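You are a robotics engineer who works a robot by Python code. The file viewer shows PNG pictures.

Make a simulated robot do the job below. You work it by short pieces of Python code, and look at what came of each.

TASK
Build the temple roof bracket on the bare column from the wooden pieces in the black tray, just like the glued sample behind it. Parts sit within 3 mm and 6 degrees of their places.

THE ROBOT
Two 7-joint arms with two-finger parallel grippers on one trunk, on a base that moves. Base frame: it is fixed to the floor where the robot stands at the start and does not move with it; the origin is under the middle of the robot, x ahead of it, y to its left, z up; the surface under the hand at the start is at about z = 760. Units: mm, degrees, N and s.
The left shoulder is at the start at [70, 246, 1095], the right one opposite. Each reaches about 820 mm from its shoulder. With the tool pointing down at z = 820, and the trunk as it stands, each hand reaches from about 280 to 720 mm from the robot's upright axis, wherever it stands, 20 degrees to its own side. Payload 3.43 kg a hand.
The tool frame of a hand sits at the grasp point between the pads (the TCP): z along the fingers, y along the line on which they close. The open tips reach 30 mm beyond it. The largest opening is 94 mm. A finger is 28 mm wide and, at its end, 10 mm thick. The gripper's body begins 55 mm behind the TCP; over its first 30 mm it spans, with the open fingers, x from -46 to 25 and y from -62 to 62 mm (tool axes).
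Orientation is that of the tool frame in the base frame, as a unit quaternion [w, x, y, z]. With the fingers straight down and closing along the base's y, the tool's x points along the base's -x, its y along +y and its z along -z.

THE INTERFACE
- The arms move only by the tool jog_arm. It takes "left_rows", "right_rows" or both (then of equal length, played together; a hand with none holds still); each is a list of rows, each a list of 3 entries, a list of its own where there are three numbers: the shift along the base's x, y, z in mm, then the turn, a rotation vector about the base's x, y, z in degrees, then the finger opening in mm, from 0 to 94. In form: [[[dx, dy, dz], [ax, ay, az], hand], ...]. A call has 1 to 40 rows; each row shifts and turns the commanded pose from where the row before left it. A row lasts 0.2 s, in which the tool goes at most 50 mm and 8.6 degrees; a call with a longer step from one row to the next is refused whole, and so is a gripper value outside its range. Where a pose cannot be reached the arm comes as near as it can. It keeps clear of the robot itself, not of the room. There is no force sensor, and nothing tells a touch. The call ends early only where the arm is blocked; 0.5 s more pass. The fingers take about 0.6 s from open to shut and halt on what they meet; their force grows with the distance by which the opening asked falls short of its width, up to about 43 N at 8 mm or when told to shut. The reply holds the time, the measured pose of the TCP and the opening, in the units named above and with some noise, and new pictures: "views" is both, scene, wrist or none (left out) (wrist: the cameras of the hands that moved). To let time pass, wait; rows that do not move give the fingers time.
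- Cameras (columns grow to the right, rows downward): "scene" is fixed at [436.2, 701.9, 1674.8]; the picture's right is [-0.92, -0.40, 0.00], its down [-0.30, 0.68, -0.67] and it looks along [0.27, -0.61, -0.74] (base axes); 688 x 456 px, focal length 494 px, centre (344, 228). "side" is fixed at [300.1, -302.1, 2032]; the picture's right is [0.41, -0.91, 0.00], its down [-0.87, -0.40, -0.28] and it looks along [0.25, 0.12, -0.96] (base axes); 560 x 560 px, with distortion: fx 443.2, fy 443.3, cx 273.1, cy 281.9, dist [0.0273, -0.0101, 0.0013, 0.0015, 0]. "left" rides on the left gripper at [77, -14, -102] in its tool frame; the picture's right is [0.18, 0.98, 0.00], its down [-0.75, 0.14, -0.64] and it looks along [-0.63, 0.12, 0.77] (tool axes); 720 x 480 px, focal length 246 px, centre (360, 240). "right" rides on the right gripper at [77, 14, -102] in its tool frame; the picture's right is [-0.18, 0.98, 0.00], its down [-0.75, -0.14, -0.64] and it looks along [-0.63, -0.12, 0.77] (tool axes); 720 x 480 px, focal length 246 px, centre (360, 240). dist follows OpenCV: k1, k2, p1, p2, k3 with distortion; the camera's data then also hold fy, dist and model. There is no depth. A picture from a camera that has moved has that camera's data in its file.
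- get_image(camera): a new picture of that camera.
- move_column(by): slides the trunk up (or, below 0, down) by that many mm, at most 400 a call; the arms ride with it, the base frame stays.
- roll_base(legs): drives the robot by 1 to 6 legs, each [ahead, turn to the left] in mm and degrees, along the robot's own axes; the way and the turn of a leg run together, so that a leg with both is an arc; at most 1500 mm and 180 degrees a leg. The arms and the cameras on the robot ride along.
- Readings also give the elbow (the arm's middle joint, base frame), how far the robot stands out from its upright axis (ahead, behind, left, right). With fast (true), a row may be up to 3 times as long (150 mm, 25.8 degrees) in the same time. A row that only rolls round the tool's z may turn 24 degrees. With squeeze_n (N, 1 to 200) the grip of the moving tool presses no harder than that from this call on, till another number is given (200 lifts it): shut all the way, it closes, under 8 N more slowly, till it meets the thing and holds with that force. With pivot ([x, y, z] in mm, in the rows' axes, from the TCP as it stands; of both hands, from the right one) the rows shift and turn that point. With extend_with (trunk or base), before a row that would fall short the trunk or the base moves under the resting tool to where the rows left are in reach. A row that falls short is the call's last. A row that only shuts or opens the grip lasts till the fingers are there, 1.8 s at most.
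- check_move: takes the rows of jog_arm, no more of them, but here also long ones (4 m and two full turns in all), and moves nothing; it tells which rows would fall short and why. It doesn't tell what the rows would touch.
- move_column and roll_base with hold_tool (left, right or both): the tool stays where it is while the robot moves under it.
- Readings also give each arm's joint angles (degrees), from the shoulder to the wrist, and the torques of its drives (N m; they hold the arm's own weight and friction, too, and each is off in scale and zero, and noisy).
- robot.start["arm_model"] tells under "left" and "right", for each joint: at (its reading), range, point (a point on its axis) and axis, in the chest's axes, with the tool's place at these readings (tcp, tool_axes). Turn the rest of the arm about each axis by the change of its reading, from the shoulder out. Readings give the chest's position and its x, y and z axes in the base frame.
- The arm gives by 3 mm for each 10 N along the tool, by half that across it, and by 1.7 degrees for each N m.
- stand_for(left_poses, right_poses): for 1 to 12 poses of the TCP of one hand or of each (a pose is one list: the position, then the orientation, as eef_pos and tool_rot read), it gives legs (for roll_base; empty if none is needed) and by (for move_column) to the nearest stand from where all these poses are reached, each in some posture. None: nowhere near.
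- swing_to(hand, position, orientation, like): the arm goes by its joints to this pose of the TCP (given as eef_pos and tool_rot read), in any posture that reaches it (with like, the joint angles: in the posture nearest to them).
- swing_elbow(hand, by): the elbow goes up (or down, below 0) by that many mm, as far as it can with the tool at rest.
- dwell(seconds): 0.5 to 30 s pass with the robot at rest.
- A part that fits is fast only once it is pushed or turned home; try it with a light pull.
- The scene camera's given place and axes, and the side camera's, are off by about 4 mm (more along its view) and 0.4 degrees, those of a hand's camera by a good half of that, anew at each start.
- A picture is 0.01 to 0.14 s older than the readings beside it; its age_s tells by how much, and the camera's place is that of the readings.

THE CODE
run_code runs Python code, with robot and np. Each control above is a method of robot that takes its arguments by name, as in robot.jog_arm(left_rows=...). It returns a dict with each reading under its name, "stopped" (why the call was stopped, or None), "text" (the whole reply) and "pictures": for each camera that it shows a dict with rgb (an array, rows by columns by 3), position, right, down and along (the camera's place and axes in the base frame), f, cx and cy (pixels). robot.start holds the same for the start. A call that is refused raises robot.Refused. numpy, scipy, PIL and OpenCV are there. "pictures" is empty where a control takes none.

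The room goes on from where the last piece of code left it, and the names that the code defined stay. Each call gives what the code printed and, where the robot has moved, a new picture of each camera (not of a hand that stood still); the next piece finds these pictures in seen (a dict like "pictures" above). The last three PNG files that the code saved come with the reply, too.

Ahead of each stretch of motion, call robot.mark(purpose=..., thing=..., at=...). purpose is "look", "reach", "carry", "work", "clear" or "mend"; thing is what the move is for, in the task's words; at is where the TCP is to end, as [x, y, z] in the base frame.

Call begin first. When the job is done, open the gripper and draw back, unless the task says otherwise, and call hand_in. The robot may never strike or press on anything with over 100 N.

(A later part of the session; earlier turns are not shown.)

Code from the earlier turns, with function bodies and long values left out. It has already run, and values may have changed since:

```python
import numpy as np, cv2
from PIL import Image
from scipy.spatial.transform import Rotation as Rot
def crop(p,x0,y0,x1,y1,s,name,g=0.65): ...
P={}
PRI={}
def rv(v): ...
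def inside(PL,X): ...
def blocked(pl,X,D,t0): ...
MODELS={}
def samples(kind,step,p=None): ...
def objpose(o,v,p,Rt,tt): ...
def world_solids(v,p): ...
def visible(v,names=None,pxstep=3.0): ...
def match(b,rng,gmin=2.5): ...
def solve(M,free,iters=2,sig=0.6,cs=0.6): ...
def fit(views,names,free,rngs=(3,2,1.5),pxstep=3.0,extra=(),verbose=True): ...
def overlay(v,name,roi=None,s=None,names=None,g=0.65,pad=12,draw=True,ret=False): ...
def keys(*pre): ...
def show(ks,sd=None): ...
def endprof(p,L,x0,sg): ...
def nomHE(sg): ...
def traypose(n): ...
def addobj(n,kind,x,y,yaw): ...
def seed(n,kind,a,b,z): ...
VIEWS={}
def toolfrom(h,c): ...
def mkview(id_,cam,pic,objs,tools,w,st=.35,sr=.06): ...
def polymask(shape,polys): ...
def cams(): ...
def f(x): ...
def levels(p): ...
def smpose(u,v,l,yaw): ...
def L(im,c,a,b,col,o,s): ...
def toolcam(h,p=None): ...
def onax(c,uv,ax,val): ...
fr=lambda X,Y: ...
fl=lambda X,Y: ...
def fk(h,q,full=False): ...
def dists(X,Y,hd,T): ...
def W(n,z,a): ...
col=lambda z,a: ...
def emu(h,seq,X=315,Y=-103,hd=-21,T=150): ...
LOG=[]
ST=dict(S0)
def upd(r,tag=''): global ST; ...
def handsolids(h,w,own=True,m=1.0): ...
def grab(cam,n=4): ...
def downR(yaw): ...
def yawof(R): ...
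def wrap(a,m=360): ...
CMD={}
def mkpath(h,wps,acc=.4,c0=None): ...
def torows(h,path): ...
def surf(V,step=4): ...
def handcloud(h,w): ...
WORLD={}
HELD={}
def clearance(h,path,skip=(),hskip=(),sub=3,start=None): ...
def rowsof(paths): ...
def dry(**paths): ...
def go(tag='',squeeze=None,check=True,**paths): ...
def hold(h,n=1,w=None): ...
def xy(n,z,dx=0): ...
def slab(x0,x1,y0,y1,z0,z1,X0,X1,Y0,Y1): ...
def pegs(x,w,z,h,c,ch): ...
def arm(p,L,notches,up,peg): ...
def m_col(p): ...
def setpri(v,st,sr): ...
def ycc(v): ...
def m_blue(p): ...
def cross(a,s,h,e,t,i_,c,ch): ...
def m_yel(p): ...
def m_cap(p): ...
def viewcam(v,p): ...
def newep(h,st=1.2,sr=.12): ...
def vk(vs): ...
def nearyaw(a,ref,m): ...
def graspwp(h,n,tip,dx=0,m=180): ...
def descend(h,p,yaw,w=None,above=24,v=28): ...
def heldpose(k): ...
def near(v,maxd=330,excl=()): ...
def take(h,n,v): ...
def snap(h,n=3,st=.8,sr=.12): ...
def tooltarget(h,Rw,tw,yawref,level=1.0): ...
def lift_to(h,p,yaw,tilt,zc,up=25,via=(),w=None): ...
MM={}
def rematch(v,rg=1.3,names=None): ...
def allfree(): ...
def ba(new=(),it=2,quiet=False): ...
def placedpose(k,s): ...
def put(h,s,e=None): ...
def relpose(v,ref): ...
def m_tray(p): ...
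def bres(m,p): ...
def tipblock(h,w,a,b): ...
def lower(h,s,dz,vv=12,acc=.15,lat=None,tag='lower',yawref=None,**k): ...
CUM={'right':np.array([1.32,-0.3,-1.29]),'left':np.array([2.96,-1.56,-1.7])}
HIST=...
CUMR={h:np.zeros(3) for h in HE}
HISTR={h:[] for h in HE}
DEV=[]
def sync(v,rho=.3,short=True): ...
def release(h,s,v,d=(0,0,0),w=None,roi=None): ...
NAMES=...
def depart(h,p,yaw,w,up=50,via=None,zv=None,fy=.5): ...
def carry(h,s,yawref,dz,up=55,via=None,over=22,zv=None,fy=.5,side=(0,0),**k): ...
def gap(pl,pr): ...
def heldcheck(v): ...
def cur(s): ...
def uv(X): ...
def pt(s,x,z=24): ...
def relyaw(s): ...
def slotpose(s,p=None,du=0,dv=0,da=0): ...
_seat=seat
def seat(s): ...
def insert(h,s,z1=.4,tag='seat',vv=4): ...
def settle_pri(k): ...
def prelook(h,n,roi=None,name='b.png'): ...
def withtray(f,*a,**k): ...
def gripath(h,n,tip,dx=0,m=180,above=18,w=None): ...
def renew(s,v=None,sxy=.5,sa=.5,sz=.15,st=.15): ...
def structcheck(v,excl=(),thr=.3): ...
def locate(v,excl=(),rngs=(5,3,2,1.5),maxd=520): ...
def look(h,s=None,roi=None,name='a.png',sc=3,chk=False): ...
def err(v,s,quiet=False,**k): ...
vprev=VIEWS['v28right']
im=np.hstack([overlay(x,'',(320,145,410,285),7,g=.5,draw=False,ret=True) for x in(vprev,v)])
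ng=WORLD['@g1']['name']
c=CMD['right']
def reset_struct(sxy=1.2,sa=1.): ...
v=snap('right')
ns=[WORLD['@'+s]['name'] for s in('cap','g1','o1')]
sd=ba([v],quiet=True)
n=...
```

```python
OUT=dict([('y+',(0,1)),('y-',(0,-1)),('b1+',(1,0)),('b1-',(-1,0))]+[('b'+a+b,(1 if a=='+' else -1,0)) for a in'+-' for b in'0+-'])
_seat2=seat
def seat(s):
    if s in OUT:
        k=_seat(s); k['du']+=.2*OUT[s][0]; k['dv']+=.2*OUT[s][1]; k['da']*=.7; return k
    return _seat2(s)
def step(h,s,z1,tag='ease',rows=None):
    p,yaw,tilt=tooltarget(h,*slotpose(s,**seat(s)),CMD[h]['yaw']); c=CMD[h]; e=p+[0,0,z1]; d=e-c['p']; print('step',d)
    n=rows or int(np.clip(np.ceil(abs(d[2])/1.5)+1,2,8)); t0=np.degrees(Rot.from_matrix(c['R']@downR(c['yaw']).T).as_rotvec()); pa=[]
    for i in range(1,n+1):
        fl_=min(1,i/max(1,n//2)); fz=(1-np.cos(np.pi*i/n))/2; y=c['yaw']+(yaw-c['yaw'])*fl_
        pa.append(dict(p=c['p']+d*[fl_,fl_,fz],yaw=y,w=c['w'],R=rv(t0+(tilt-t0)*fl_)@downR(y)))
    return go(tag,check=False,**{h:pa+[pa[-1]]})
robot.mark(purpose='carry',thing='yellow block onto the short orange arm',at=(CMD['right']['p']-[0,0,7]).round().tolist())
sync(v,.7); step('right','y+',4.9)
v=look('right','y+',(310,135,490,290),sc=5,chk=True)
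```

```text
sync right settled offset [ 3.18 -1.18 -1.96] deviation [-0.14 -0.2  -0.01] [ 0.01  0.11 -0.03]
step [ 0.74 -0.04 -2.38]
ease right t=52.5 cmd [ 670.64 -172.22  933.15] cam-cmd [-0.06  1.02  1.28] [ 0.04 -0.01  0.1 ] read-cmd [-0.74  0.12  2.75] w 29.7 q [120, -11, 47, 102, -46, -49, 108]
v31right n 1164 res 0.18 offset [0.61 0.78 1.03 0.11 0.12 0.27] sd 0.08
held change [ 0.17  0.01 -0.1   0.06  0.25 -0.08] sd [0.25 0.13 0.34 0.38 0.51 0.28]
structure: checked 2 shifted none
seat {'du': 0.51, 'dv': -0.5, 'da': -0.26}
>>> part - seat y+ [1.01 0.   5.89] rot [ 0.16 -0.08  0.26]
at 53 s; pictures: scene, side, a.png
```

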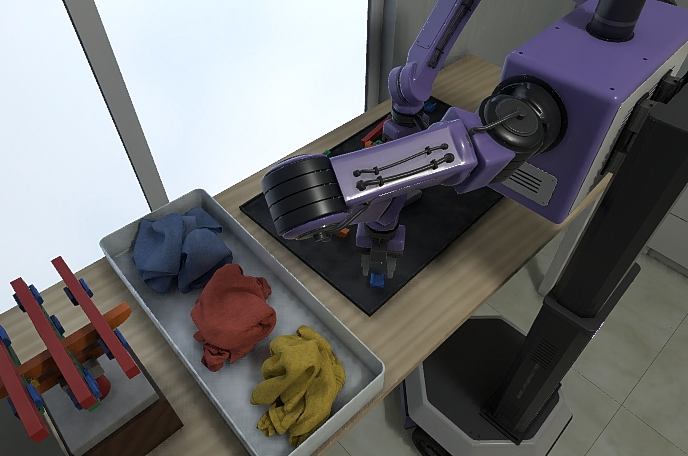

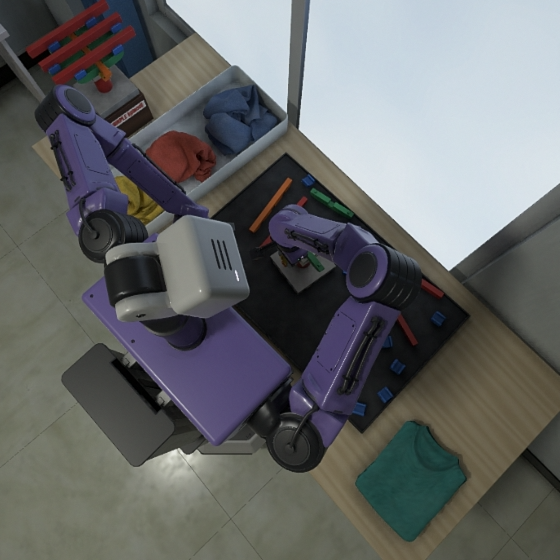

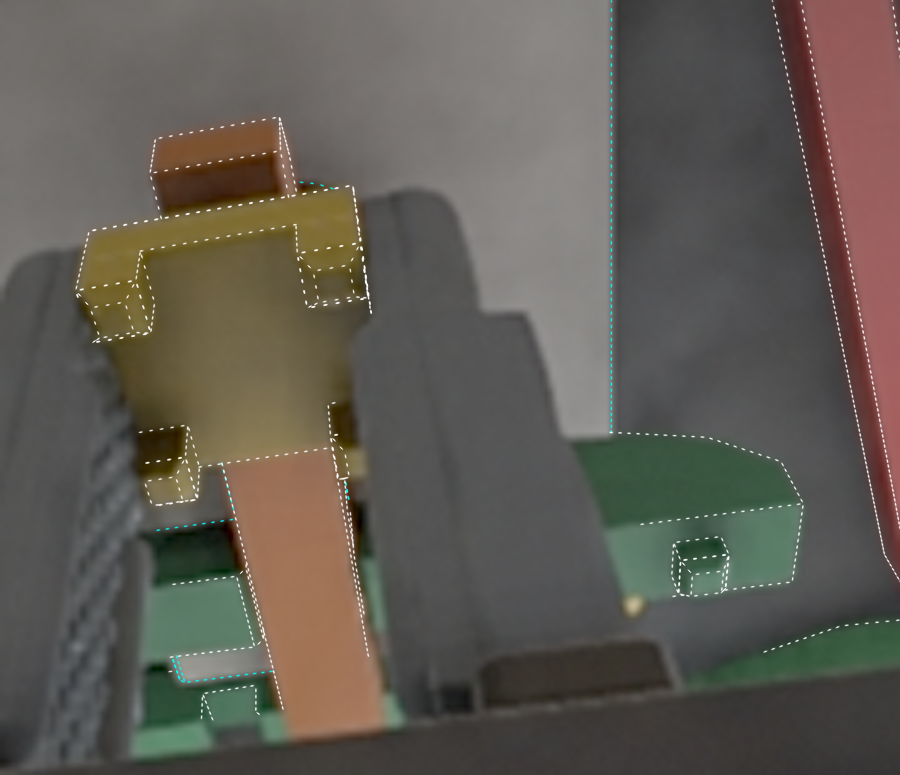

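```python
def dev(v):
    h=v['cam']; c,Rt,tt=viewcam(v,P); return CUM[h]+tt-CMD[h]['p']-np.mean(HIST[h][-8:],0)
print(dev(v))
for i in range(2):
    r=upd(robot.dwell(seconds=1.0),'dwell'); v=snap('right'); locate(v,rngs=(3,2,1.5)); print(r['time_s'],r['right_eef_pos'],r['right_joint angles'],r['right_joint torques'],'dev',dev(v)); err(v,'y+',**seat('y+'))
for tag,r,_ in LOG[-5:-2]: print(tag,r['right_eef_pos'],r['right_joint angles'],r['right_joint torques'],r['left_eef_pos'],r['chest position'])
```

```text
[0.49 0.59 0.94]
v32right n 1159 res 0.17 offset [0.61 0.65 1.01 0.1  0.11 0.25] sd 0.08
53.5 [669.9, -172.2, 936.0] [120.0, -11.1, 46.7, 101.8, -45.9, -48.6, 108.3] [11.18, 5.3, 5.25, -2.61, -0.05, 0.09, -0.12] dev [0.51 0.51 1.01]
>>> part - seat y+ [ 0.94 -0.06  5.96] rot [ 0.17 -0.08  0.27]
v33right n 1162 res 0.17 offset [0.57 0.65 1.01 0.11 0.11 0.25] sd 0.08
54.5 [669.8, -172.2, 936.0] [120.0, -11.1, 46.7, 101.8, -45.9, -48.6, 108.3] [11.24, 5.04, 5.4, -2.25, -0.01, 0.08, -0.11] dev [0.48 0.5  1.  ]
>>> part - seat y+ [ 0.92 -0.03  5.95] rot [ 0.17 -0.08  0.27]
seat [668.8, -173.1, 928.1] [119.3, -11.2, 46.3, 101.7, -46.7, -48.1, 108.5] [10.89, 4.7, 4.3, -2.81, -0.3, 0.02, -0.16] [631.5, 75.2, 839.9] [309.4, -100.1, 1243.0]
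lift [669.5, -173.8, 934.2] [120.3, -10.9, 46.8, 102.2, -46.0, -48.6, 108.5] [10.64, 4.94, 5.37, -2.73, 0.02, 0.05, -0.16] [631.7, 75.0, 839.9] [309.8, -100.4, 1243.0]
ease [669.9, -172.1, 935.9] [120.0, -11.1, 46.7, 101.8, -45.9, -48.6, 108.3] [11.32, 4.86, 5.39, -2.4, -0.05, 0.09, -0.14] [631.8, 75.0, 839.8] [309.8, -100.3, 1243.0]
at 55 s; pictures: scene, side
```

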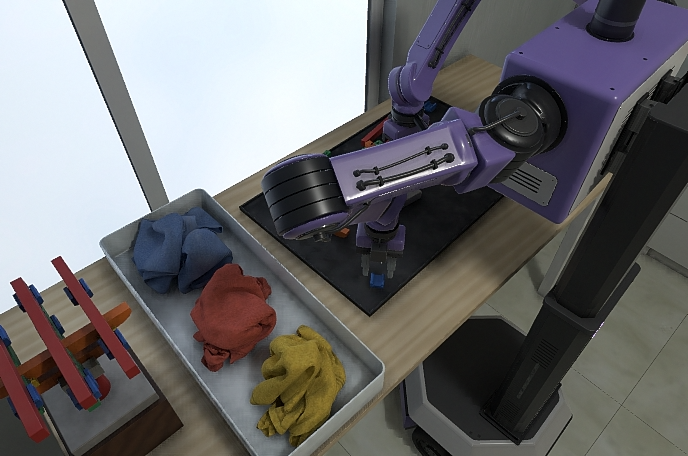

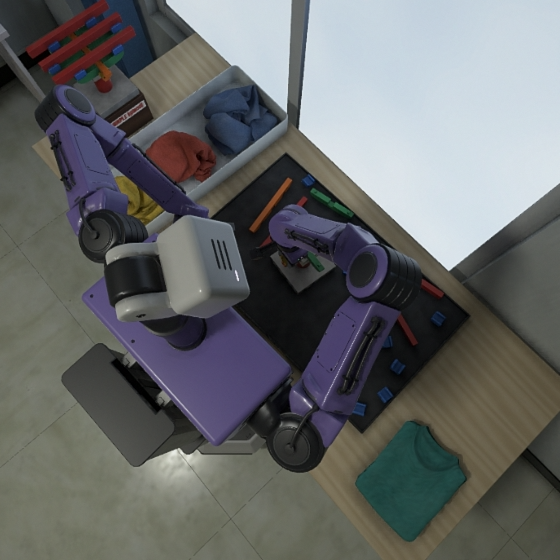

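```python
def quick(h,s,chk=True):
    v=snap(h,2); locate(v,rngs=(3,2,1.5)); print('dev',dev(v))
    if chk: v['shift']=structcheck(v)
    v['err']=err(v,s,quiet=True); v['serr']=err(v,s,**seat(s)); return v
sync(v,0); step('right','y+',5.4,rows=1)
v=quick('right','y+'); 
r=go('hold',check=False,right=hold('right',1)); v2=quick('right','y+')
```

```text
sync right settled offset [ 3.27 -1.05 -1.9 ] deviation [0.39 0.38 0.94] [-0.06  0.16 -0.22]
step [-0.17 -0.31  0.39]
ease right t=55.0 cmd [ 670.66 -172.27  933.61] cam-cmd [-0.55 -1.8   0.91] [0.05 0.03 0.13] read-cmd [-0.26 -1.33  0.99] w 29.7 q [120, -11, 47, 102, -46, -48, 108]
v34right n 1145 res 0.17 offset [ 0.14 -0.36  0.43  0.18  0.1   0.27] sd 0.08
dev [ 0.14 -0.36  0.43]
structure: checked 2 shifted none
>>> part - seat y+ [-0.18 -0.2   5.83] rot [ 0.18 -0.11  0.27]
hold right t=55.3 cmd [ 670.66 -172.27  933.61] cam-cmd [-0.46 -1.93  0.92] [0.03 0.03 0.13] read-cmd [-0.26 -1.43  0.99] w 29.7 q [120, -11, 47, 102, -46, -48, 108]
v35right n 1139 res 0.18 offset [ 0.15 -0.56  0.43  0.16  0.1   0.27] sd 0.08
dev [ 0.15 -0.56  0.43]
structure: checked 2 shifted none
>>> part - seat y+ [-0.36 -0.3   5.83] rot [ 0.16 -0.09  0.27]
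at 55 s; pictures: scene, side
```

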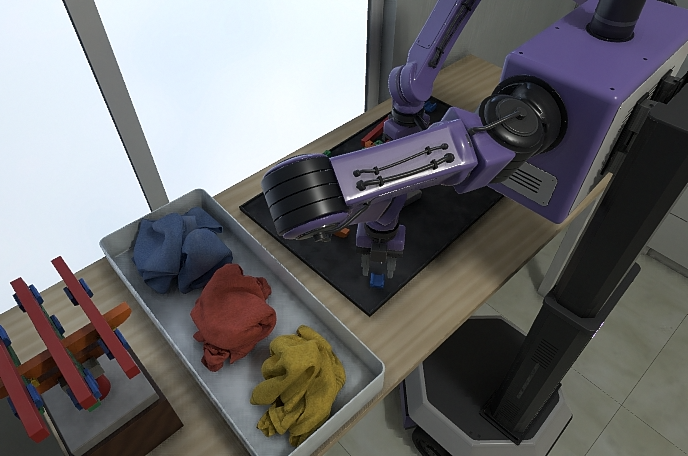

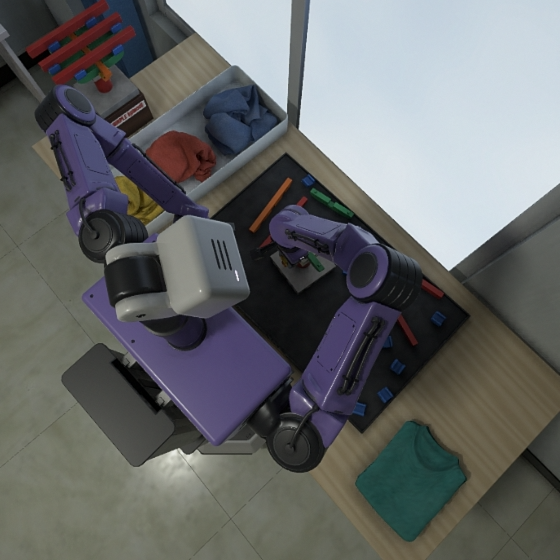

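```python
relpose(v2,VIEWS['v33right'])
sync(v2,.3); step('right','y+',3.5,rows=2)
v=quick('right','y+'); relpose(v,v2)
```

```text
moved [-0.41 -1.25 -0.12] [ 0.   -0.01 -0.  ]
sync right settled offset [ 3.32 -1.13 -1.8 ] deviation [ 0.1  -0.48  0.33] [-0.07  0.1  -0.2 ]
step [-0.08  0.22 -2.1 ]
ease right t=56.0 cmd [ 670.66 -172.27  931.71] cam-cmd [-0.05  1.18  0.48] [-0.47 -0.16 -0.35] read-cmd [ 0.24 -0.13  1.49] w 29.7 q [120, -12, 46, 102, -46, -48, 109]
v36right n 1137 res 0.17 offset [-0.17  0.98  0.21 -0.32 -0.08 -0.21] sd 0.08
dev [-0.14  0.84  0.3 ]
structure: checked 2 shifted none
>>> part - seat y+ [0.62 0.5  3.7 ] rot [-0.23  0.24 -0.21]
moved [-0.32  1.54 -2.12] [-0.48 -0.18 -0.48]
at 56 s; pictures: scene, side
```

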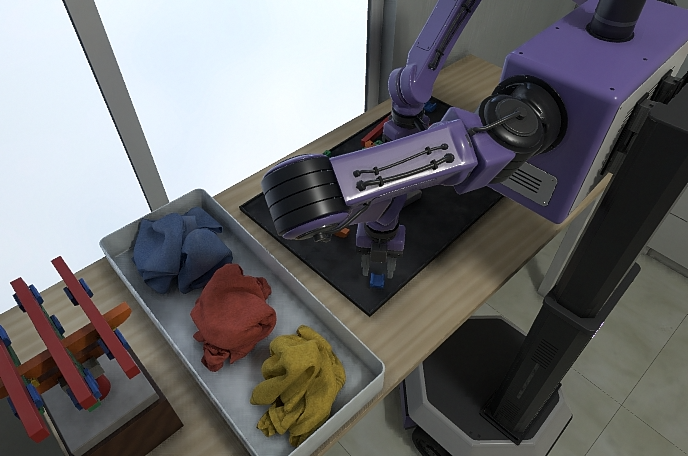

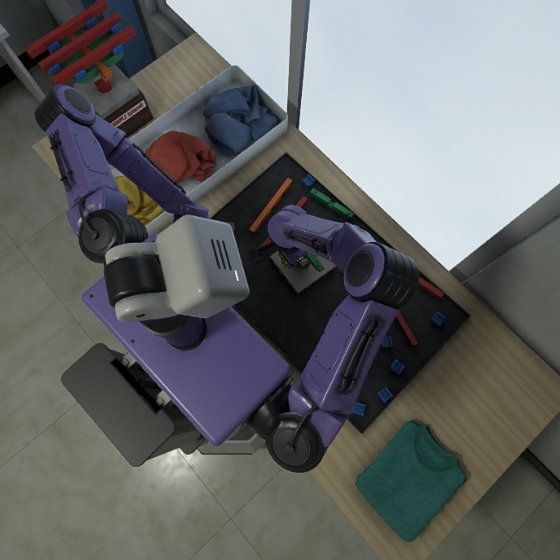

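```python
def release(h,s,v,d=(0,0,0),w=None,roi=None,sc=4):
    Rs,_=slotpose(s); c=CMD[h]; w=HELD[h]['w']+9 if w is None else w; e=v['err']; e=(e[0]+np.array(d),e[1]); pa=[]
    if np.linalg.norm(d)>0: pa=[dict(c,p=c['p']+Rs@np.array(d,float)*f_) for f_ in(1,1)]; c=pa[-1]
    robot.mark(purpose='clear',thing=NAMES[HELD[h]['kind']],at=c['p'].round().tolist())
    r=go('open',check=False,**{h:pa+[dict(c,w=w)]})
    k=put(h,s,e); PRI[k+'.z']=(0,1.5); PRI[k+'.a']=(0,2); PRI[k+'.b']=(0,2); PRI[k+'.c']=(0,2)
    v2=snap(h); locate(v2,excl=[k],rngs=(4,2.5,1.5)); relpose(v2,v)
    sd,M_=fit([v2],[k],keys(k+'.'),rngs=(4,3,2,1.5),pxstep=1.5); show(keys(k+'.'),sd); free=[P[k+'.'+a] for a in 'zab']
    if roi: overlay(v2,'a.png',roi,sc,g=.55)
    v2['free']=free
    if abs(free[0])>1.3 or max(abs(free[1]),abs(free[2]))>2: raise RuntimeError('not seated?')
    settle_pri(k)
    for q in structcheck(v2,excl=[k]): renew(q,v2)
    sd=ba([v2],quiet=True); show(keys(k+'.'),sd)
    return v2
v=release('right','y+',v,roi=(300,135,490,290),sc=5)
```

```text
open right t=56.6 cmd [ 670.66 -172.27  931.71] cam-cmd [0.13 1.01 0.25] [-0.45 -0.15 -0.35] read-cmd [ 0.34 -0.23  1.19] w 38.4 q [120, -12, 46, 102, -46, -48, 109]
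v37right n 1186 res 0.17 offset [-0.    0.82 -0.1  -0.31 -0.08 -0.22] sd 0.07
moved [ 0.17 -0.16 -0.3 ] [ 0.02  0.   -0.01]
v37right n 450 of 491 med 0.24 | 
@y+.x=0.52(0.09)  @y+.y=-0.14(0.21)  @y+.z=0.22(0.28)  @y+.a=-0.24(0.37)  @y+.b=0.41(0.35)  @y+.c=-0.63(0.19)
structure: checked 3 shifted none
@y+.x=0.54(0.10)  @y+.y=-0.24(0.15)  @y+.z=0.02(0.14)  @y+.a=-0.01(0.14)  @y+.b=0.02(0.14)  @y+.c=-0.60(0.24)
at 57 s; pictures: scene, right, side, a.png
```

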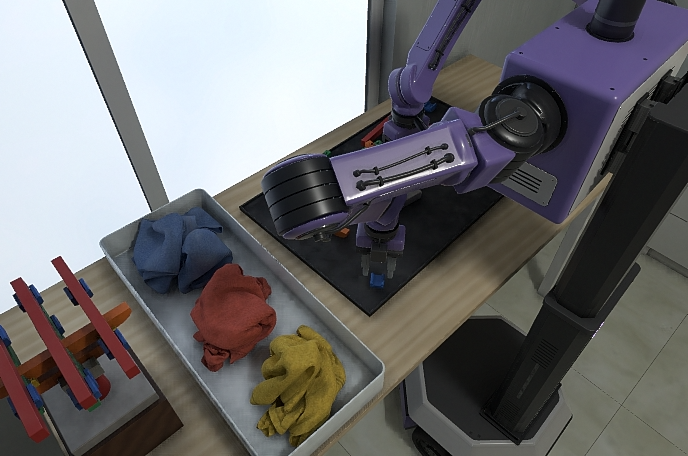

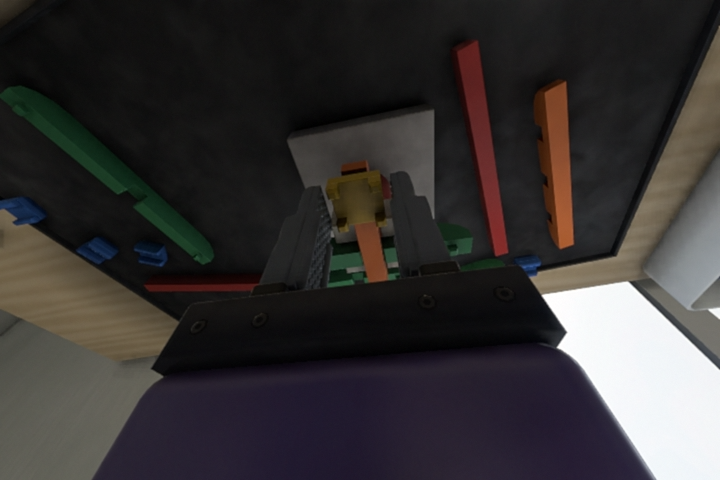

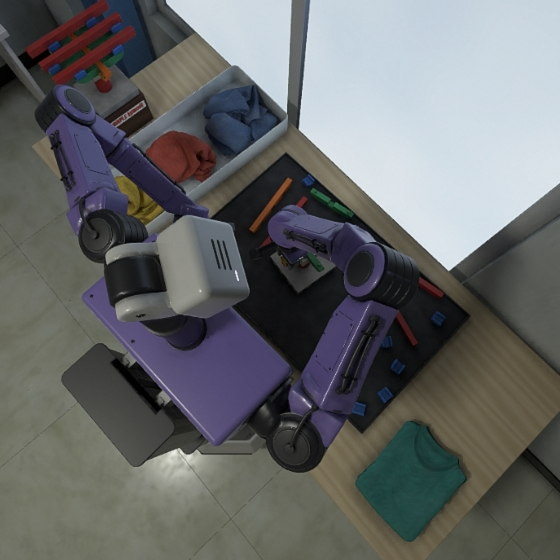

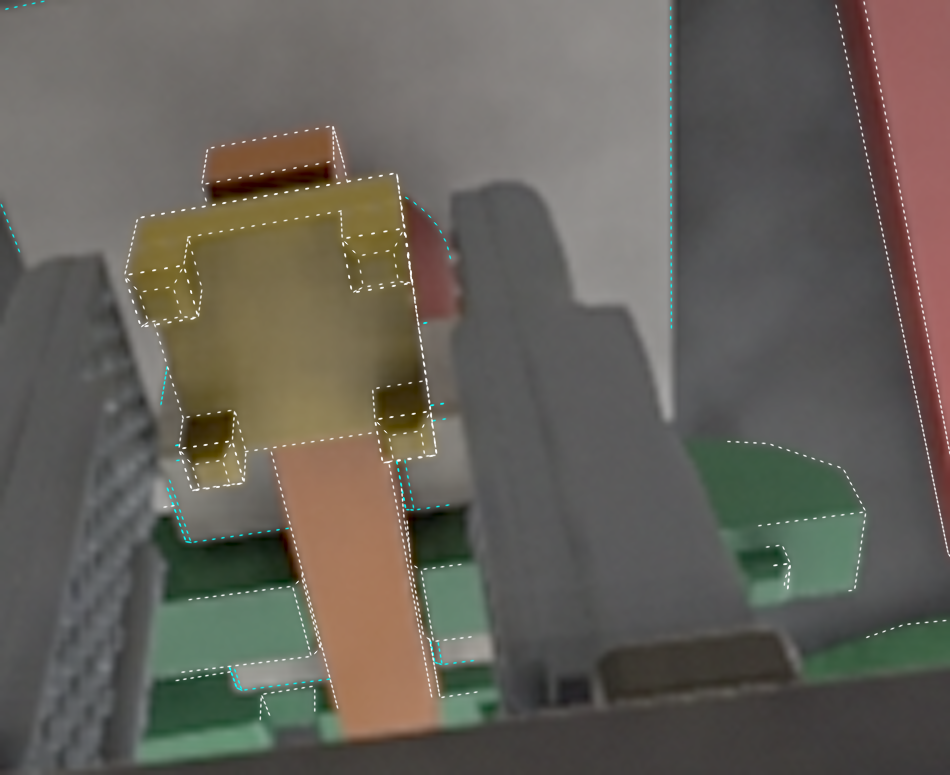

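```python
v['used']=True; sync(v,0)
vl=prelook('left','B1'); sync(vl,0,short=False)
pl,p,cl=gripath('left','B1',5.5,m=180,w=41)
pr=depart('right',xy('B3',P['trayz']+35.5+36),P['B3.yaw']+90,42,up=42,via=(715,-300),zv=975)
print(clearance('right',pr)); assert cl[0][0]>2
pl=hold('left',max(0,len(pr)-len(pl)))+pl
robot.mark(purpose='reach',thing='blue blocks (both hands)',at=p.round().tolist())
r=go('grip',squeeze=18,left=pl,right=pr)
g=snap('left'); take('left','B1',g); ba([g],quiet=True); overlay(g,'a.png',(290,140,440,270),5,g=.55)
```

```text
sync right settled offset [ 3.32 -1.13 -1.8 ] deviation [0.08 0.53 0.03] [ 0.18 -0.15  0.14]
v38left n 56 res 0.03 offset [ 0.42  0.41  0.25  0.24  0.14 -0.06] sd 1.72
B1 moved by [ 0.44  0.61 -0.16] resid 0.20 found 0.93
sync left settled offset [ 2.93 -1.11 -1.97] deviation [ 0.11 -0.12  0.66] [ 0.04 -0.1   0.03]
grip clearance [(3.2, 2, 'hand', 'B1'), (7.4, 2, 'hand', 'TRAY')]
[(3.0, 0, 'hand', '@y+'), (12.6, 0, 'hand', '@o1'), (17.7, 9, 'hand', 'COL'), (19.0, 5, 'hand', '@g1'), (19.3, 9, 'hand', 'B3'), (19.7, 9, 'hand', 'R2'), (22.9, 9, 'hand', 'G2')]
grip left t=59.5 cmd [632.32  77.06 800.04] cam-cmd [ 0.64  0.02 -1.22] [-0.02  0.08  0.18] read-cmd [0.78 0.64 0.46] w 29.7 q [99, 66, 21, 133, 27, 55, 17]
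grip right t=59.5 cmd [ 752.22 -335.72  836.04] cam-cmd [-1.52 -2.54  1.97] [ 0.23 -0.23 -0.44] read-cmd [-1.22 -2.78  3.06] w 42.7 q [96, 10, 43, 82, -60, -54, 49]
v39left n 41 res 0.03 offset [ 1.72  0.34 -0.29  0.06 -0.07  0.05] sd 1.79
as it lay, in tool frame [-0.11  1.8  35.2 ] yaw -0.05443243869683556
v39left n 217 of 225 med 0.18 | 
hB1.x=0.28(0.14)  hB1.y=-0.05(0.12)  hB1.z=35.37(0.21)  hB1.a=-0.00(0.33)  hB1.b=0.23(0.23)  hB1.c=-179.97(0.24)
at 60 s; pictures: scene, right, left, side, a.png
```

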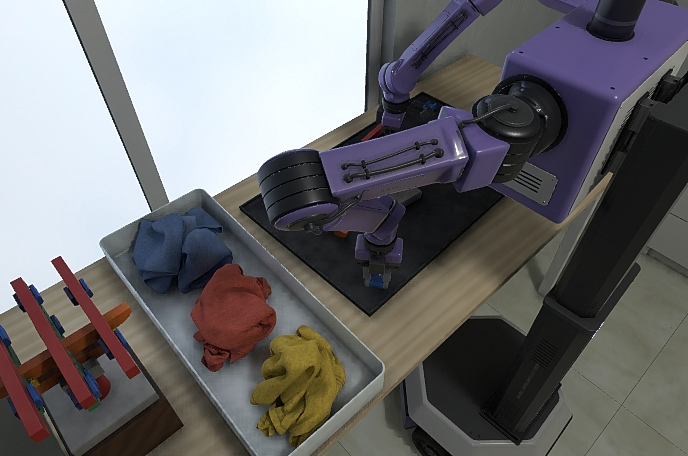

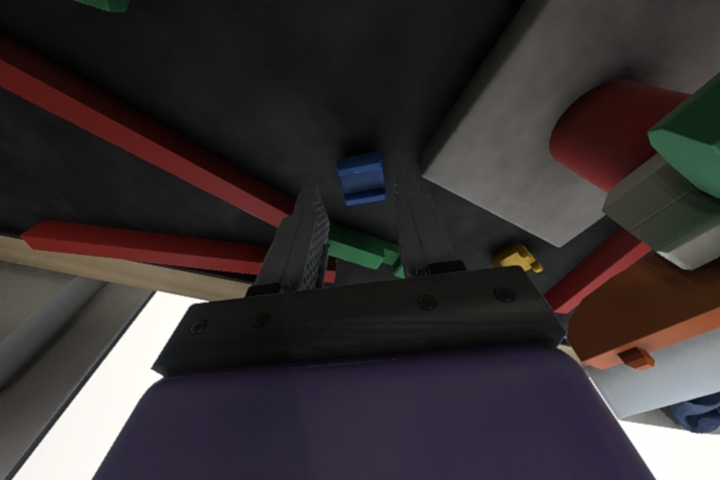

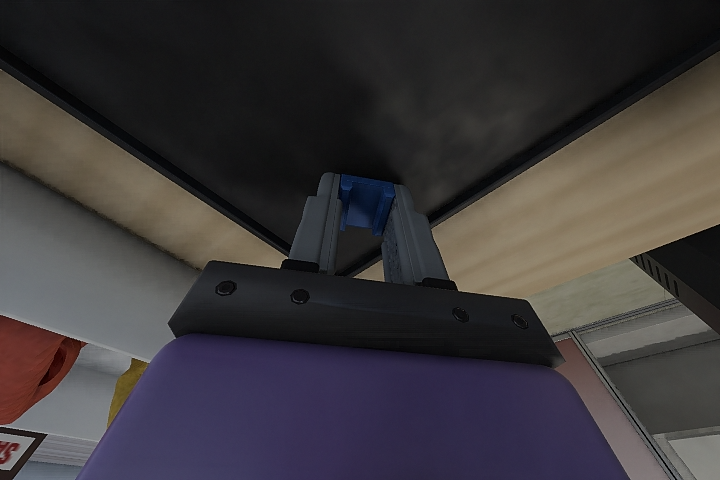

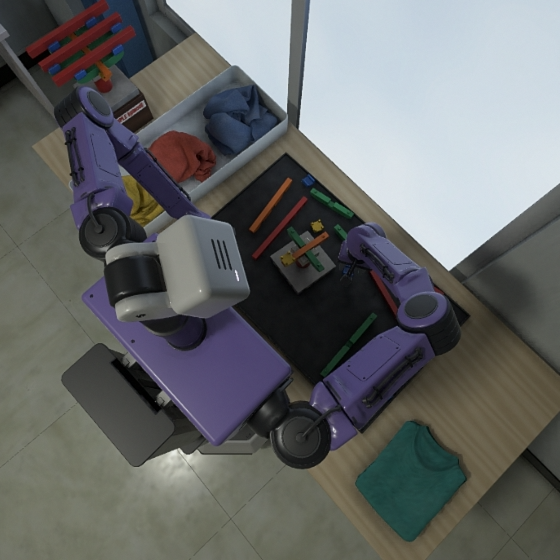

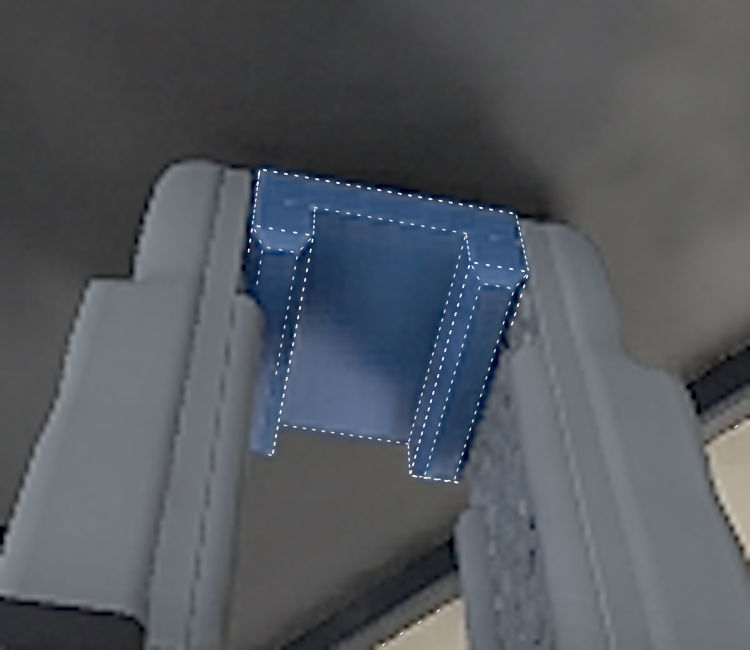

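```python
PRI['hB1.z']=(35.4,.6); ba([g],quiet=True); show(keys('hB1.')); g['used']=True; sync(g,0)
def sync0(v,short=True):
    if v.get('sd',0)>.3: v['used']=True
    sync(v,0,short)
vr=prelook('right','B3'); sync(vr,0,short=False)
pr,p2,cl=gripath('right','B3',5.5,m=90,w=41); assert cl[0][0]>2
pl,p=carry('left','b1+',60,24,up=45,via=(720,-30),zv=965,side=(10,-5),**seat('b1+')); print(clearance('left',pl),gap(pl,pr)[-4:])
robot.mark(purpose='carry',thing='blue block onto the short green arm (left hand); right hand grips a blue block',at=p.round().tolist())
r=go('carry',left=pl,right=pr)
g=snap('right'); take('right','B3',g); ba([g],quiet=True); sync(g,0); overlay(g,'b.png',(290,140,440,270),4,g=.55)
v=look('left','b1+',(200,0,520,290),chk=True); print('dev',dev(v)); sync(v,0,short=False)
```

```text
hB1.x=0.06  hB1.y=-0.00  hB1.z=35.80  hB1.a=-0.02  hB1.b=0.22  hB1.c=-180.00
sync left settled offset [ 2.93 -1.11 -1.97] deviation [ 1.59  0.31 -0.28] [ 0.08 -0.02 -0.06]
v40right n 996 res 0.20 offset [-1.6  -2.35  1.9   0.37 -0.05 -0.27] sd 0.04
B3 moved by [-0.05  0.08 -0.03] resid 0.21 found 0.85
sync right settled offset [ 3.32 -1.13 -1.8 ] deviation [-1.6  -2.17  1.8 ] [-0.22 -0.12  0.25]
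grip clearance [(3.3, 2, 'hand', 'B3'), (5.7, 1, 'hand', 'COL'), (15.6, 3, 'hand', 'G2'), (15.9, 3, 'hand', 'R2')]
[(17.8, 11, 'part', '@g1'), (24.3, 11, 'hand', '@g1')] [221, 193, 185, 185]
carry left t=62.5 cmd [ 751.91 -150.42  952.38] cam-cmd [ 0.6  -2.8   0.94] [ 0.12 -0.15  0.23] read-cmd [ 1.29 -2.58  2.82] w 29.7 q [113, 28, 48, 112, 82, 66, -44]
carry right t=62.5 cmd [ 752.15 -335.65  800.  ] cam-cmd [-1.84 -1.19  1.11] [-0.04 -0.22  0.03] read-cmd [-2.25 -2.55  1.4 ] w 29.6 q [91, 8, 42, 77, -62, -52, 47]
v41right n 734 res 0.18 offset [-1.32 -1.5   0.66  0.05 -0.    0.21] sd 0.06
as it lay, in tool frame [-1.52  1.25 36.16] yaw -0.21129745432459401
v41right n 190 of 233 med 0.18 | 
hB3.x=-0.45(0.15)  hB3.y=-0.29(0.20)  hB3.z=36.08(0.19)  hB3.a=0.08(0.35)  hB3.b=0.13(0.21)  hB3.c=-90.08(0.31)
sync right settled offset [ 3.18 -1.37 -1.75] deviation [-1.12 -1.21  0.59] [-0.02 -0.01 -0.14]
v42left n 1734 res 0.20 offset [ 1.48 -0.97  0.57 -0.02 -0.17  0.16] sd 0.06
held change [-0.2  -0.01  0.02  0.01  0.16 -0.16] sd [0.23 0.14 0.3  0.36 0.5  0.24]
structure: checked 4 shifted {'cap': array([-0.08,  0.3 , -0.07,  0.01,  0.02,  0.04]), 'o1': array([ 0.33,  0.04, -0.1 ,  0.19, -0.05, -0.04])}
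seat {'du': 0.28, 'dv': -1.13, 'da': -0.23}
>>> part - seat b1+ [-0.08 -1.98 24.66] rot [-0.09 -0.17 -0.02]
dev [ 1.48 -0.98  0.56]
sync left settled offset [ 2.93 -1.11 -1.97] deviation [ 1.48 -0.98  0.56] [ 0.12 -0.06 -0.12]
at 63 s; pictures: scene, right, left, side, b.png, a.png
```

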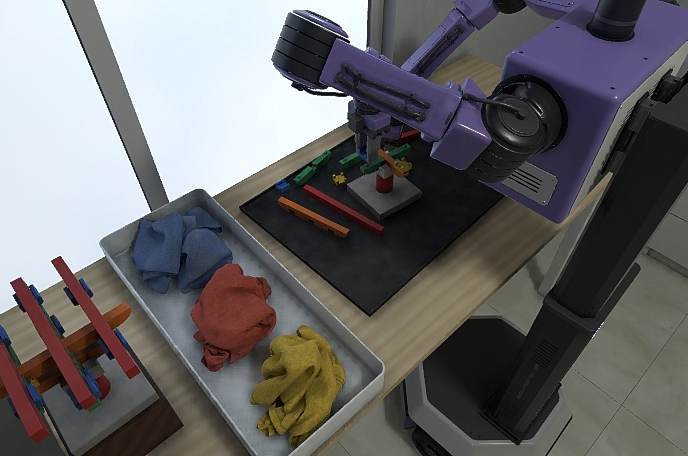

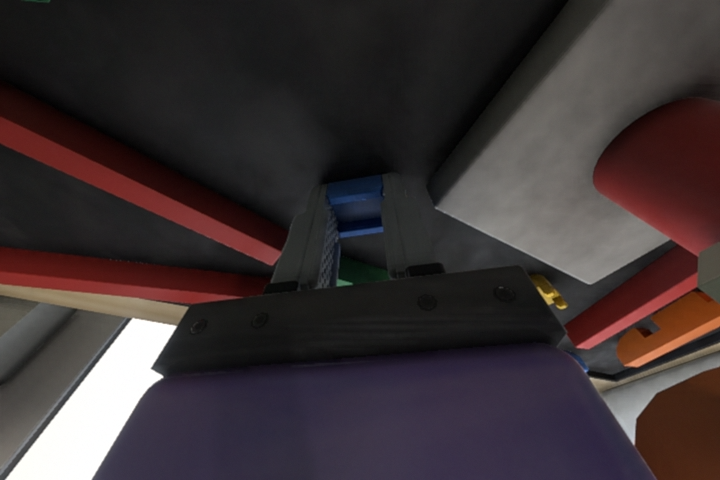

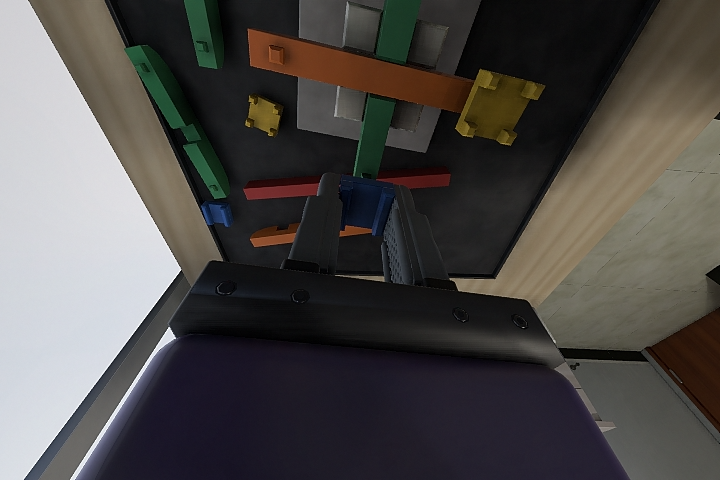

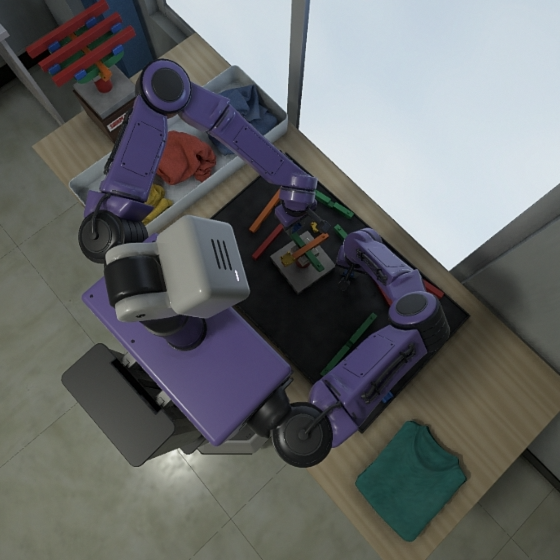

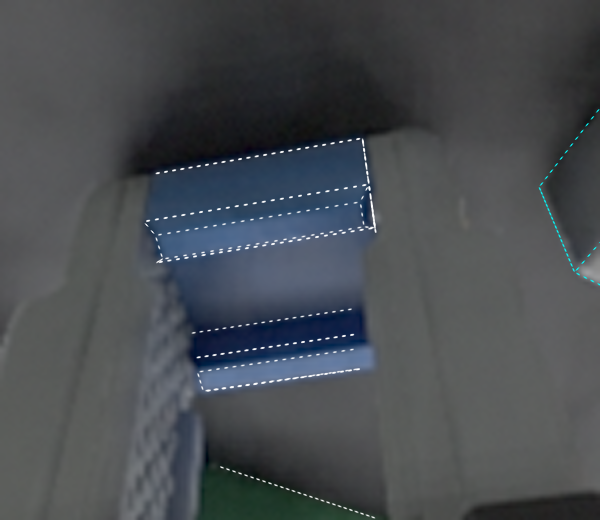

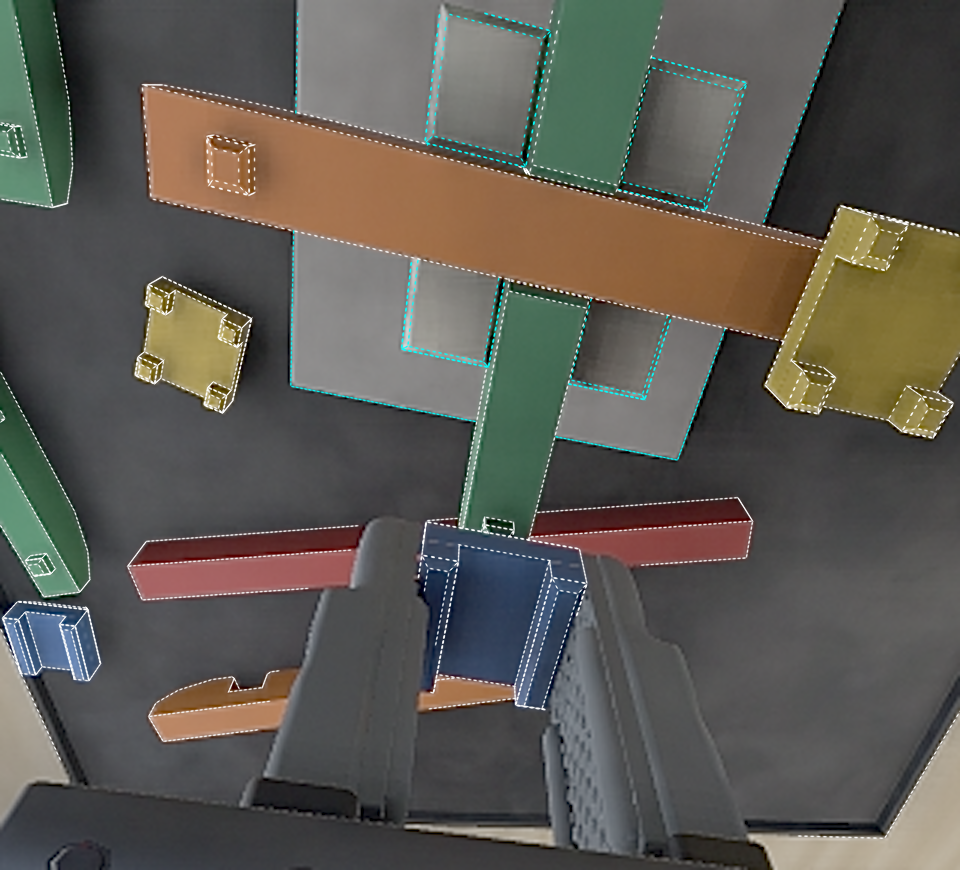

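```python
def engage(h,s,z0=7.8,z1=3.7,zok=4.5,tol=.8,tries=3,first=True):
    if first:
        lower(h,s,z0,**seat(s)); v=quick(h,s,chk=False); sync(v,.35)
        if np.abs(v['serr'][0][:2]).max()>1.5:
            step(h,s,z0-.8,rows=1); v=quick(h,s,chk=False); sync(v,.35)
    for i in range(tries):
        step(h,s,z1,rows=3 if i==0 and first else 1); v=quick(h,s); e=v['serr'][0]
        if v['shift']: print('STRUCTURE MOVED'); return v,False
        if e[2]<zok and np.abs(e[:2]).max()<tol: return v,True
        sync(v,.35)
    return v,False
v,ok=engage('left','b1+')
if ok: sync(v,0); v=release('left','b1+',v,roi=(290,120,440,270),sc=4)
else: overlay(v,'a.png',(200,0,560,290),3,g=.55)
```

```text
lower left t=63.7 cmd [ 751.82 -150.27  936.09] cam-cmd [ 0.29 -2.74 -1.  ] [ 0.28 -0.16  0.05] read-cmd [ 1.28 -1.23 -0.19] w 29.7 q [111, 28, 48, 111, 80, 64, -43]
v43left n 1851 res 0.19 offset [ 0.99 -0.28 -0.88  0.12 -0.17  0.04] sd 0.05
dev [ 0.99 -0.28 -0.88]
>>> part - seat b1+ [ 0.37 -1.05  6.92] rot [-0.08 -0.19  0.04]
sync left settled offset [ 3.06 -1.15 -2.08] deviation [ 0.86 -0.25 -0.77] [ 0.06 -0.15 -0.03]
step [-0.43  0.12 -3.72]
ease left t=64.8 cmd [ 751.82 -150.27  931.99] cam-cmd [-0.13 -0.89  0.61] [ 0.19 -0.22  0.08] read-cmd [-1.42 -1.03  0.61] w 29.7 q [110, 28, 48, 111, 80, 63, -42]
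v44left n 1915 res 0.17 offset [ 0.01  0.19 -0.05  0.12 -0.19 -0.04] sd 0.04
dev [ 0.31  0.1  -0.32]
structure: checked 4 shifted none
>>> part - seat b1+ [0.29 0.02 3.65] rot [-0.1  -0.19 -0.04]
sync left settled offset [ 3.   -1.26 -2.03] deviation [ 0.36  0.21 -0.37] [ 0.08 -0.17  0.03]
open left t=65.5 cmd [ 751.46 -150.29  932.31] cam-cmd [ 0.08 -1.02  0.05] [0.09 0.07 0.14] read-cmd [ 0.04 -0.21  1.39] w 38.4 q [110, 28, 48, 111, 80, 63, -43]
v45left n 1899 res 0.17 offset [ 0.97  0.1  -0.09  0.03  0.04  0.01] sd 0.04
moved [ 0.61 -0.11  0.27] [-0.08  0.2   0.04]
v45left n 544 of 555 med 0.27 | 
@b1+.x=0.46(0.23)  @b1+.y=-1.15(0.09)  @b1+.z=-0.72(0.29)  @b1+.a=0.72(0.28)  @b1+.b=1.03(0.42)  @b1+.c=-0.32(0.18)
structure: checked 4 shifted none
@b1+.x=0.35(0.14)  @b1+.y=-1.39(0.10)  @b1+.z=-0.05(0.14)  @b1+.a=0.04(0.14)  @b1+.b=0.03(0.15)  @b1+.c=-0.32(0.26)
at 66 s; pictures: scene, left, side, a.png
```

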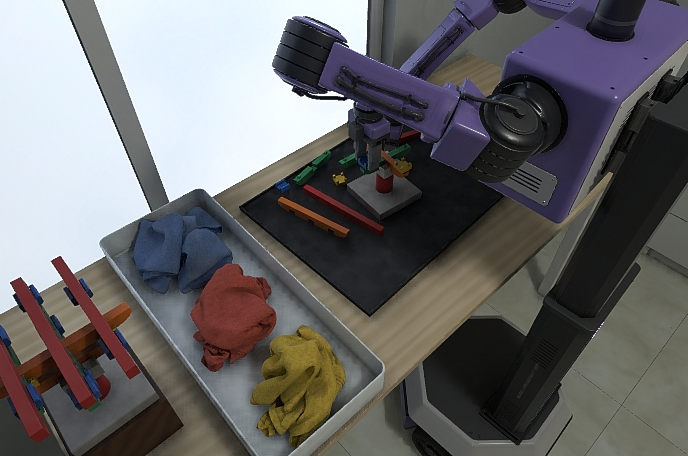

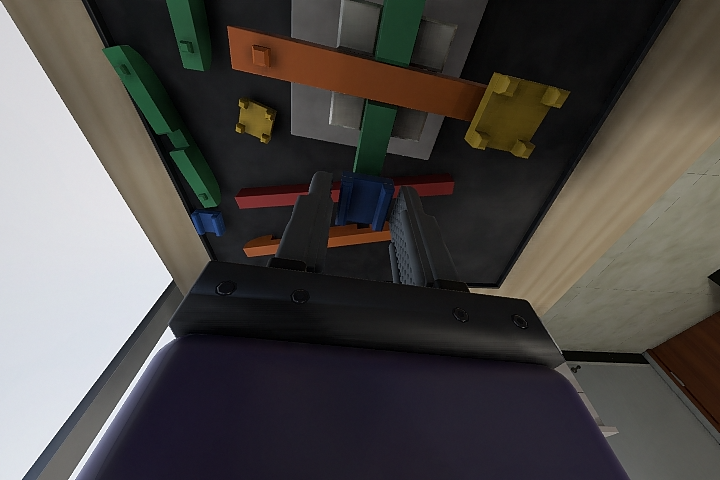

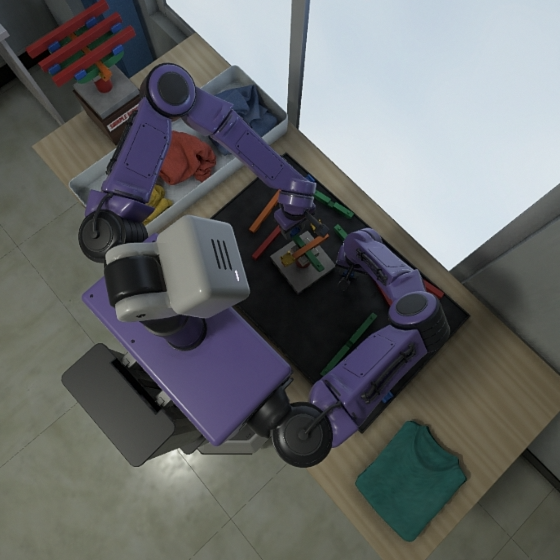

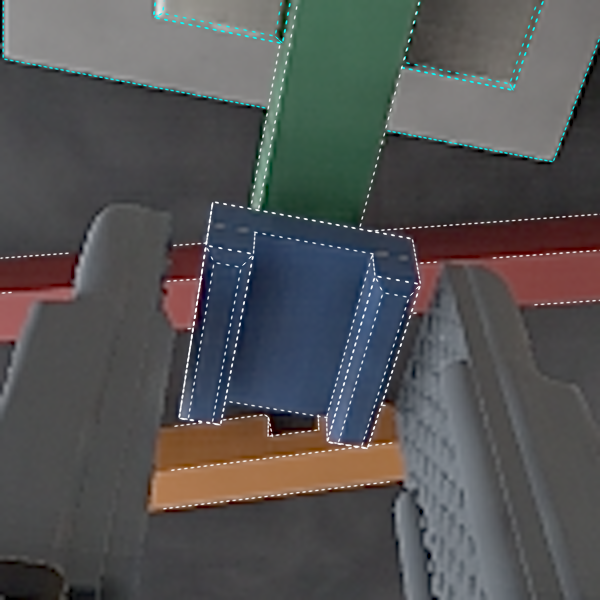

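```python
from scipy.spatial import cKDTree
def handgap(pl,pr):
    N=max(len(pl),len(pr)); out=[]
    for i in range(N):
        cl=[]
        for h,pa in(('left',pl),('right',pr)):
            s=pa[min(i,len(pa)-1)]; X=handcloud(h,30)[::5]
            if HELD.get(h):
                R,t=HELD[h]['pose'](P); X=np.vstack([X,np.concatenate([surf(V,6) for V in MODELS[HELD[h]['kind']](P)])[::3]@R.T+t])
            cl.append(X@s['R'].T+s['p'])
        out.append(int(cKDTree(cl[0]).query(cl[1])[0].min()))
    return out
def release(h,s,v,d=(0,0,0),w=None,roi=None,sc=4):
    Rs,_=slotpose(s); c=CMD[h]; w=HELD[h]['w']+9 if w is None else w; e=v['err']; e=(e[0]+np.array(d),e[1]); pa=[]
    if np.linalg.norm(d)>0: pa=[dict(c,p=c['p']+Rs@np.array(d,float)*f_) for f_ in(1,1)]; c=pa[-1]
    robot.mark(purpose='clear',thing=NAMES[HELD[h]['kind']],at=c['p'].round().tolist())
    r=go('open',check=False,**{h:pa+[dict(c,w=w)]})
    k=put(h,s,e); PRI[k+'.z']=(0,1.5); PRI[k+'.a']=(0,2); PRI[k+'.b']=(0,2); PRI[k+'.c']=(0,2)
    v2=snap(h); locate(v2,excl=[k],rngs=(4,2.5,1.5))
    sd,M_=fit([v2],[k],keys(k+'.'),rngs=(4,3,2,1.5),pxstep=1.5); print('FREE FIT',np.array([P[a] for a in keys(k+'.')])); free=[P[k+'.'+a] for a in 'zab']
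    if roi: overlay(v2,'a.png',roi,sc,g=.55)
    if abs(free[0])>1.3 or max(abs(free[1]),abs(free[2]))>2: overlay(v2,'a.png',(200,0,560,290),4,g=.55); globals()['vbad']=v2; raise RuntimeError('not seated?')
    settle_pri(k)
    for q in structcheck(v2,excl=[k]): renew(q,v2)
    sd=ba([v2],quiet=True); print('PLACED',s,np.array([P[a] for a in keys(k+'.')]))
    v2['used']=True; sync(v2,0); return v2
def sync(v,rho=.3,short=True):
    h=v['cam']; c,Rt,tt=viewcam(v,P); old=CMD[h]
    obs=CUM[h]+tt-old['p']; obr=CUMR[h]+np.degrees(Rot.from_matrix(old['R'].T@Rt).as_rotvec())
    assert v['time']==ST['time_s']
    if not v.get('used'):
        if short: HIST[h].append(obs)
        HISTR[h].append(obr); v['used']=True; DEV.append((h,v['id'],obs,obr,short,tt))
    m=np.mean(HIST[h][-12:],0); mr=np.mean(HISTR[h][-8:],0); new=m+rho*(obs-m); nr=mr+rho*(obr-mr)
    R=old['R']@rv(nr-CUMR[h]); CMD[h]=dict(p=old['p']+new-CUM[h],R=R,yaw=old['yaw']+wrap(yawof(R)-old['yaw']),w=old['w']); CUM[h]=new; CUMR[h]=nr
def dev(v):
    h=v['cam']; c,Rt,tt=viewcam(v,P); return CUM[h]+tt-CMD[h]['p']-np.mean(HIST[h][-12:],0)
def go(tag='',squeeze=None,check=True,**paths):
    kw=rowsof(paths)
    if check:
        r=robot.check_move(**kw)
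        if not r['text'].startswith('every'): raise RuntimeError(r['text'])
    if squeeze: kw['squeeze_n']=squeeze
    r=upd(robot.jog_arm(views='none',**kw),tag)
    for h,p in paths.items():
        CMD[h]=dict(p[-1]); print('#',tag,h,'t=%.1f'%r['time_s'],'read-cmd',np.array(r[h+'_eef_pos'])-CMD[h]['p'],'w',r[h+'_width'],*(['q',np.round(r[h+'_joint angles']).astype(int).tolist()] if len(p)>7 else []))
    if r['stopped']: raise RuntimeError(r['text'])
    return r
v['used']=True; sync(v,0)
pY=xy('Y1',P['trayz']+35.5+36)
pl=depart('left',pY,P['Y1.yaw']+180,42,up=45,via=(815,-160),zv=975,fy=.8)
pr,p=carry('right','b1-',-30,24,up=110,via=(720,-300),zv=965,side=(0,-12),**seat('b1-')); pr=hold('right',len(pl)-4)+pr
print(clearance('left',pl),clearance('right',pr),handgap(pl,pr)); dry(left=pl,right=pr)
```

```text
[(2.5, 0, 'hand', '@b1+'), (12.5, 0, 'hand', '@g1'), (13.4, 14, 'hand', '@o1'), (17.8, 14, 'hand', 'COL'), (17.9, 0, 'hand', '@y+'), (19.3, 14, 'hand', 'Y1')] [(10.0, 10, 'hand', 'COL'), (17.5, 11, 'hand', 'G2'), (18.0, 22, 'part', '@g1'), (18.1, 0, 'part', 'COL'), (19.4, 11, 'hand', 'R2'), (20.6, 11, 'part', 'G2'), (24.4, 22, 'hand', '@g1')] [20, 25, 27, 26, 25, 25, 28, 39, 49, 66, 60, 52, 49, 50, 53, 52, 45, 45, 47, 46, 46, 46, 44]
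{'left': 23, 'right': 23} every row is in reach
at 66 s; pictures: scene, side
```

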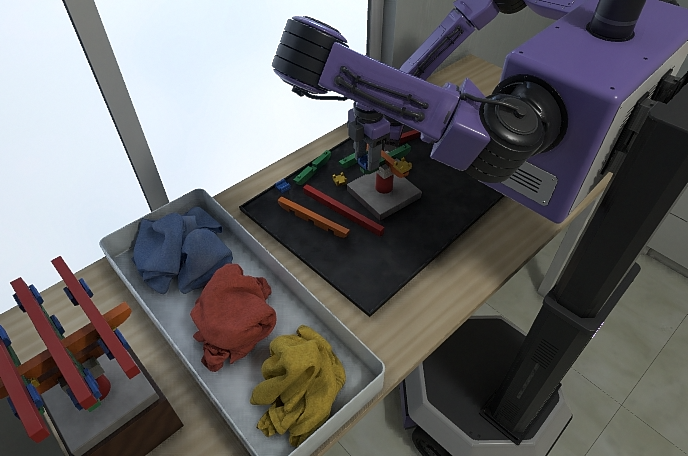

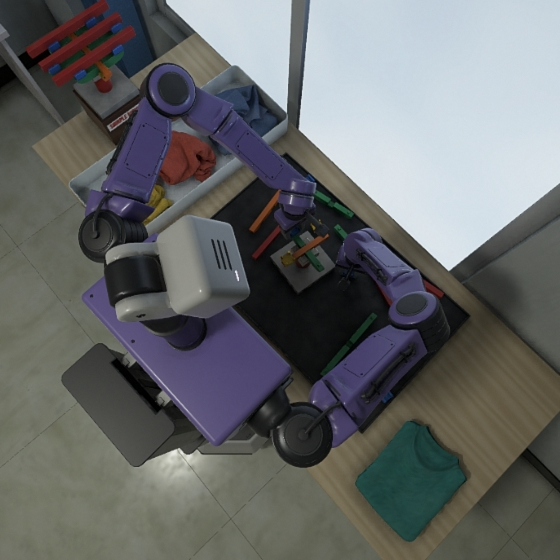

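```python
import inspect
robot.mark(purpose='carry',thing='blue block',at=np.round(p).tolist())
r=go('carry',left=pl,right=pr)
v=look('right','b1-',(200,0,560,290),chk=True); sync(v,0,short=False)
print(v['shift'])
```

```text
# carry left t=70.6 read-cmd [-1.24 -1.42  3.89] w 42.0 q [90, 16, 52, 75, 85, 62, 15]
# carry right t=70.6 read-cmd [ 0.2 -0.8  0.2] w 29.6 q [121, 2, 43, 105, -48, -51, 100]
v46right n 2383 res 0.23 offset [ 1.47  0.59 -0.28 -0.27 -0.2  -0.08] sd 0.04
held change [-0.18 -0.05 -0.04  0.03 -0.87  0.07] sd [0.33 0.14 0.36 0.38 0.49 0.35]
structure: checked 5 shifted none
seat {'du': -0.08, 'dv': -0.54, 'da': -0.17}
>>> part - seat b1- [ 1.12 -1.11 23.75] rot [-0.39  0.12 -0.06]
{}
at 71 s; pictures: scene, right, left, side, a.png
```

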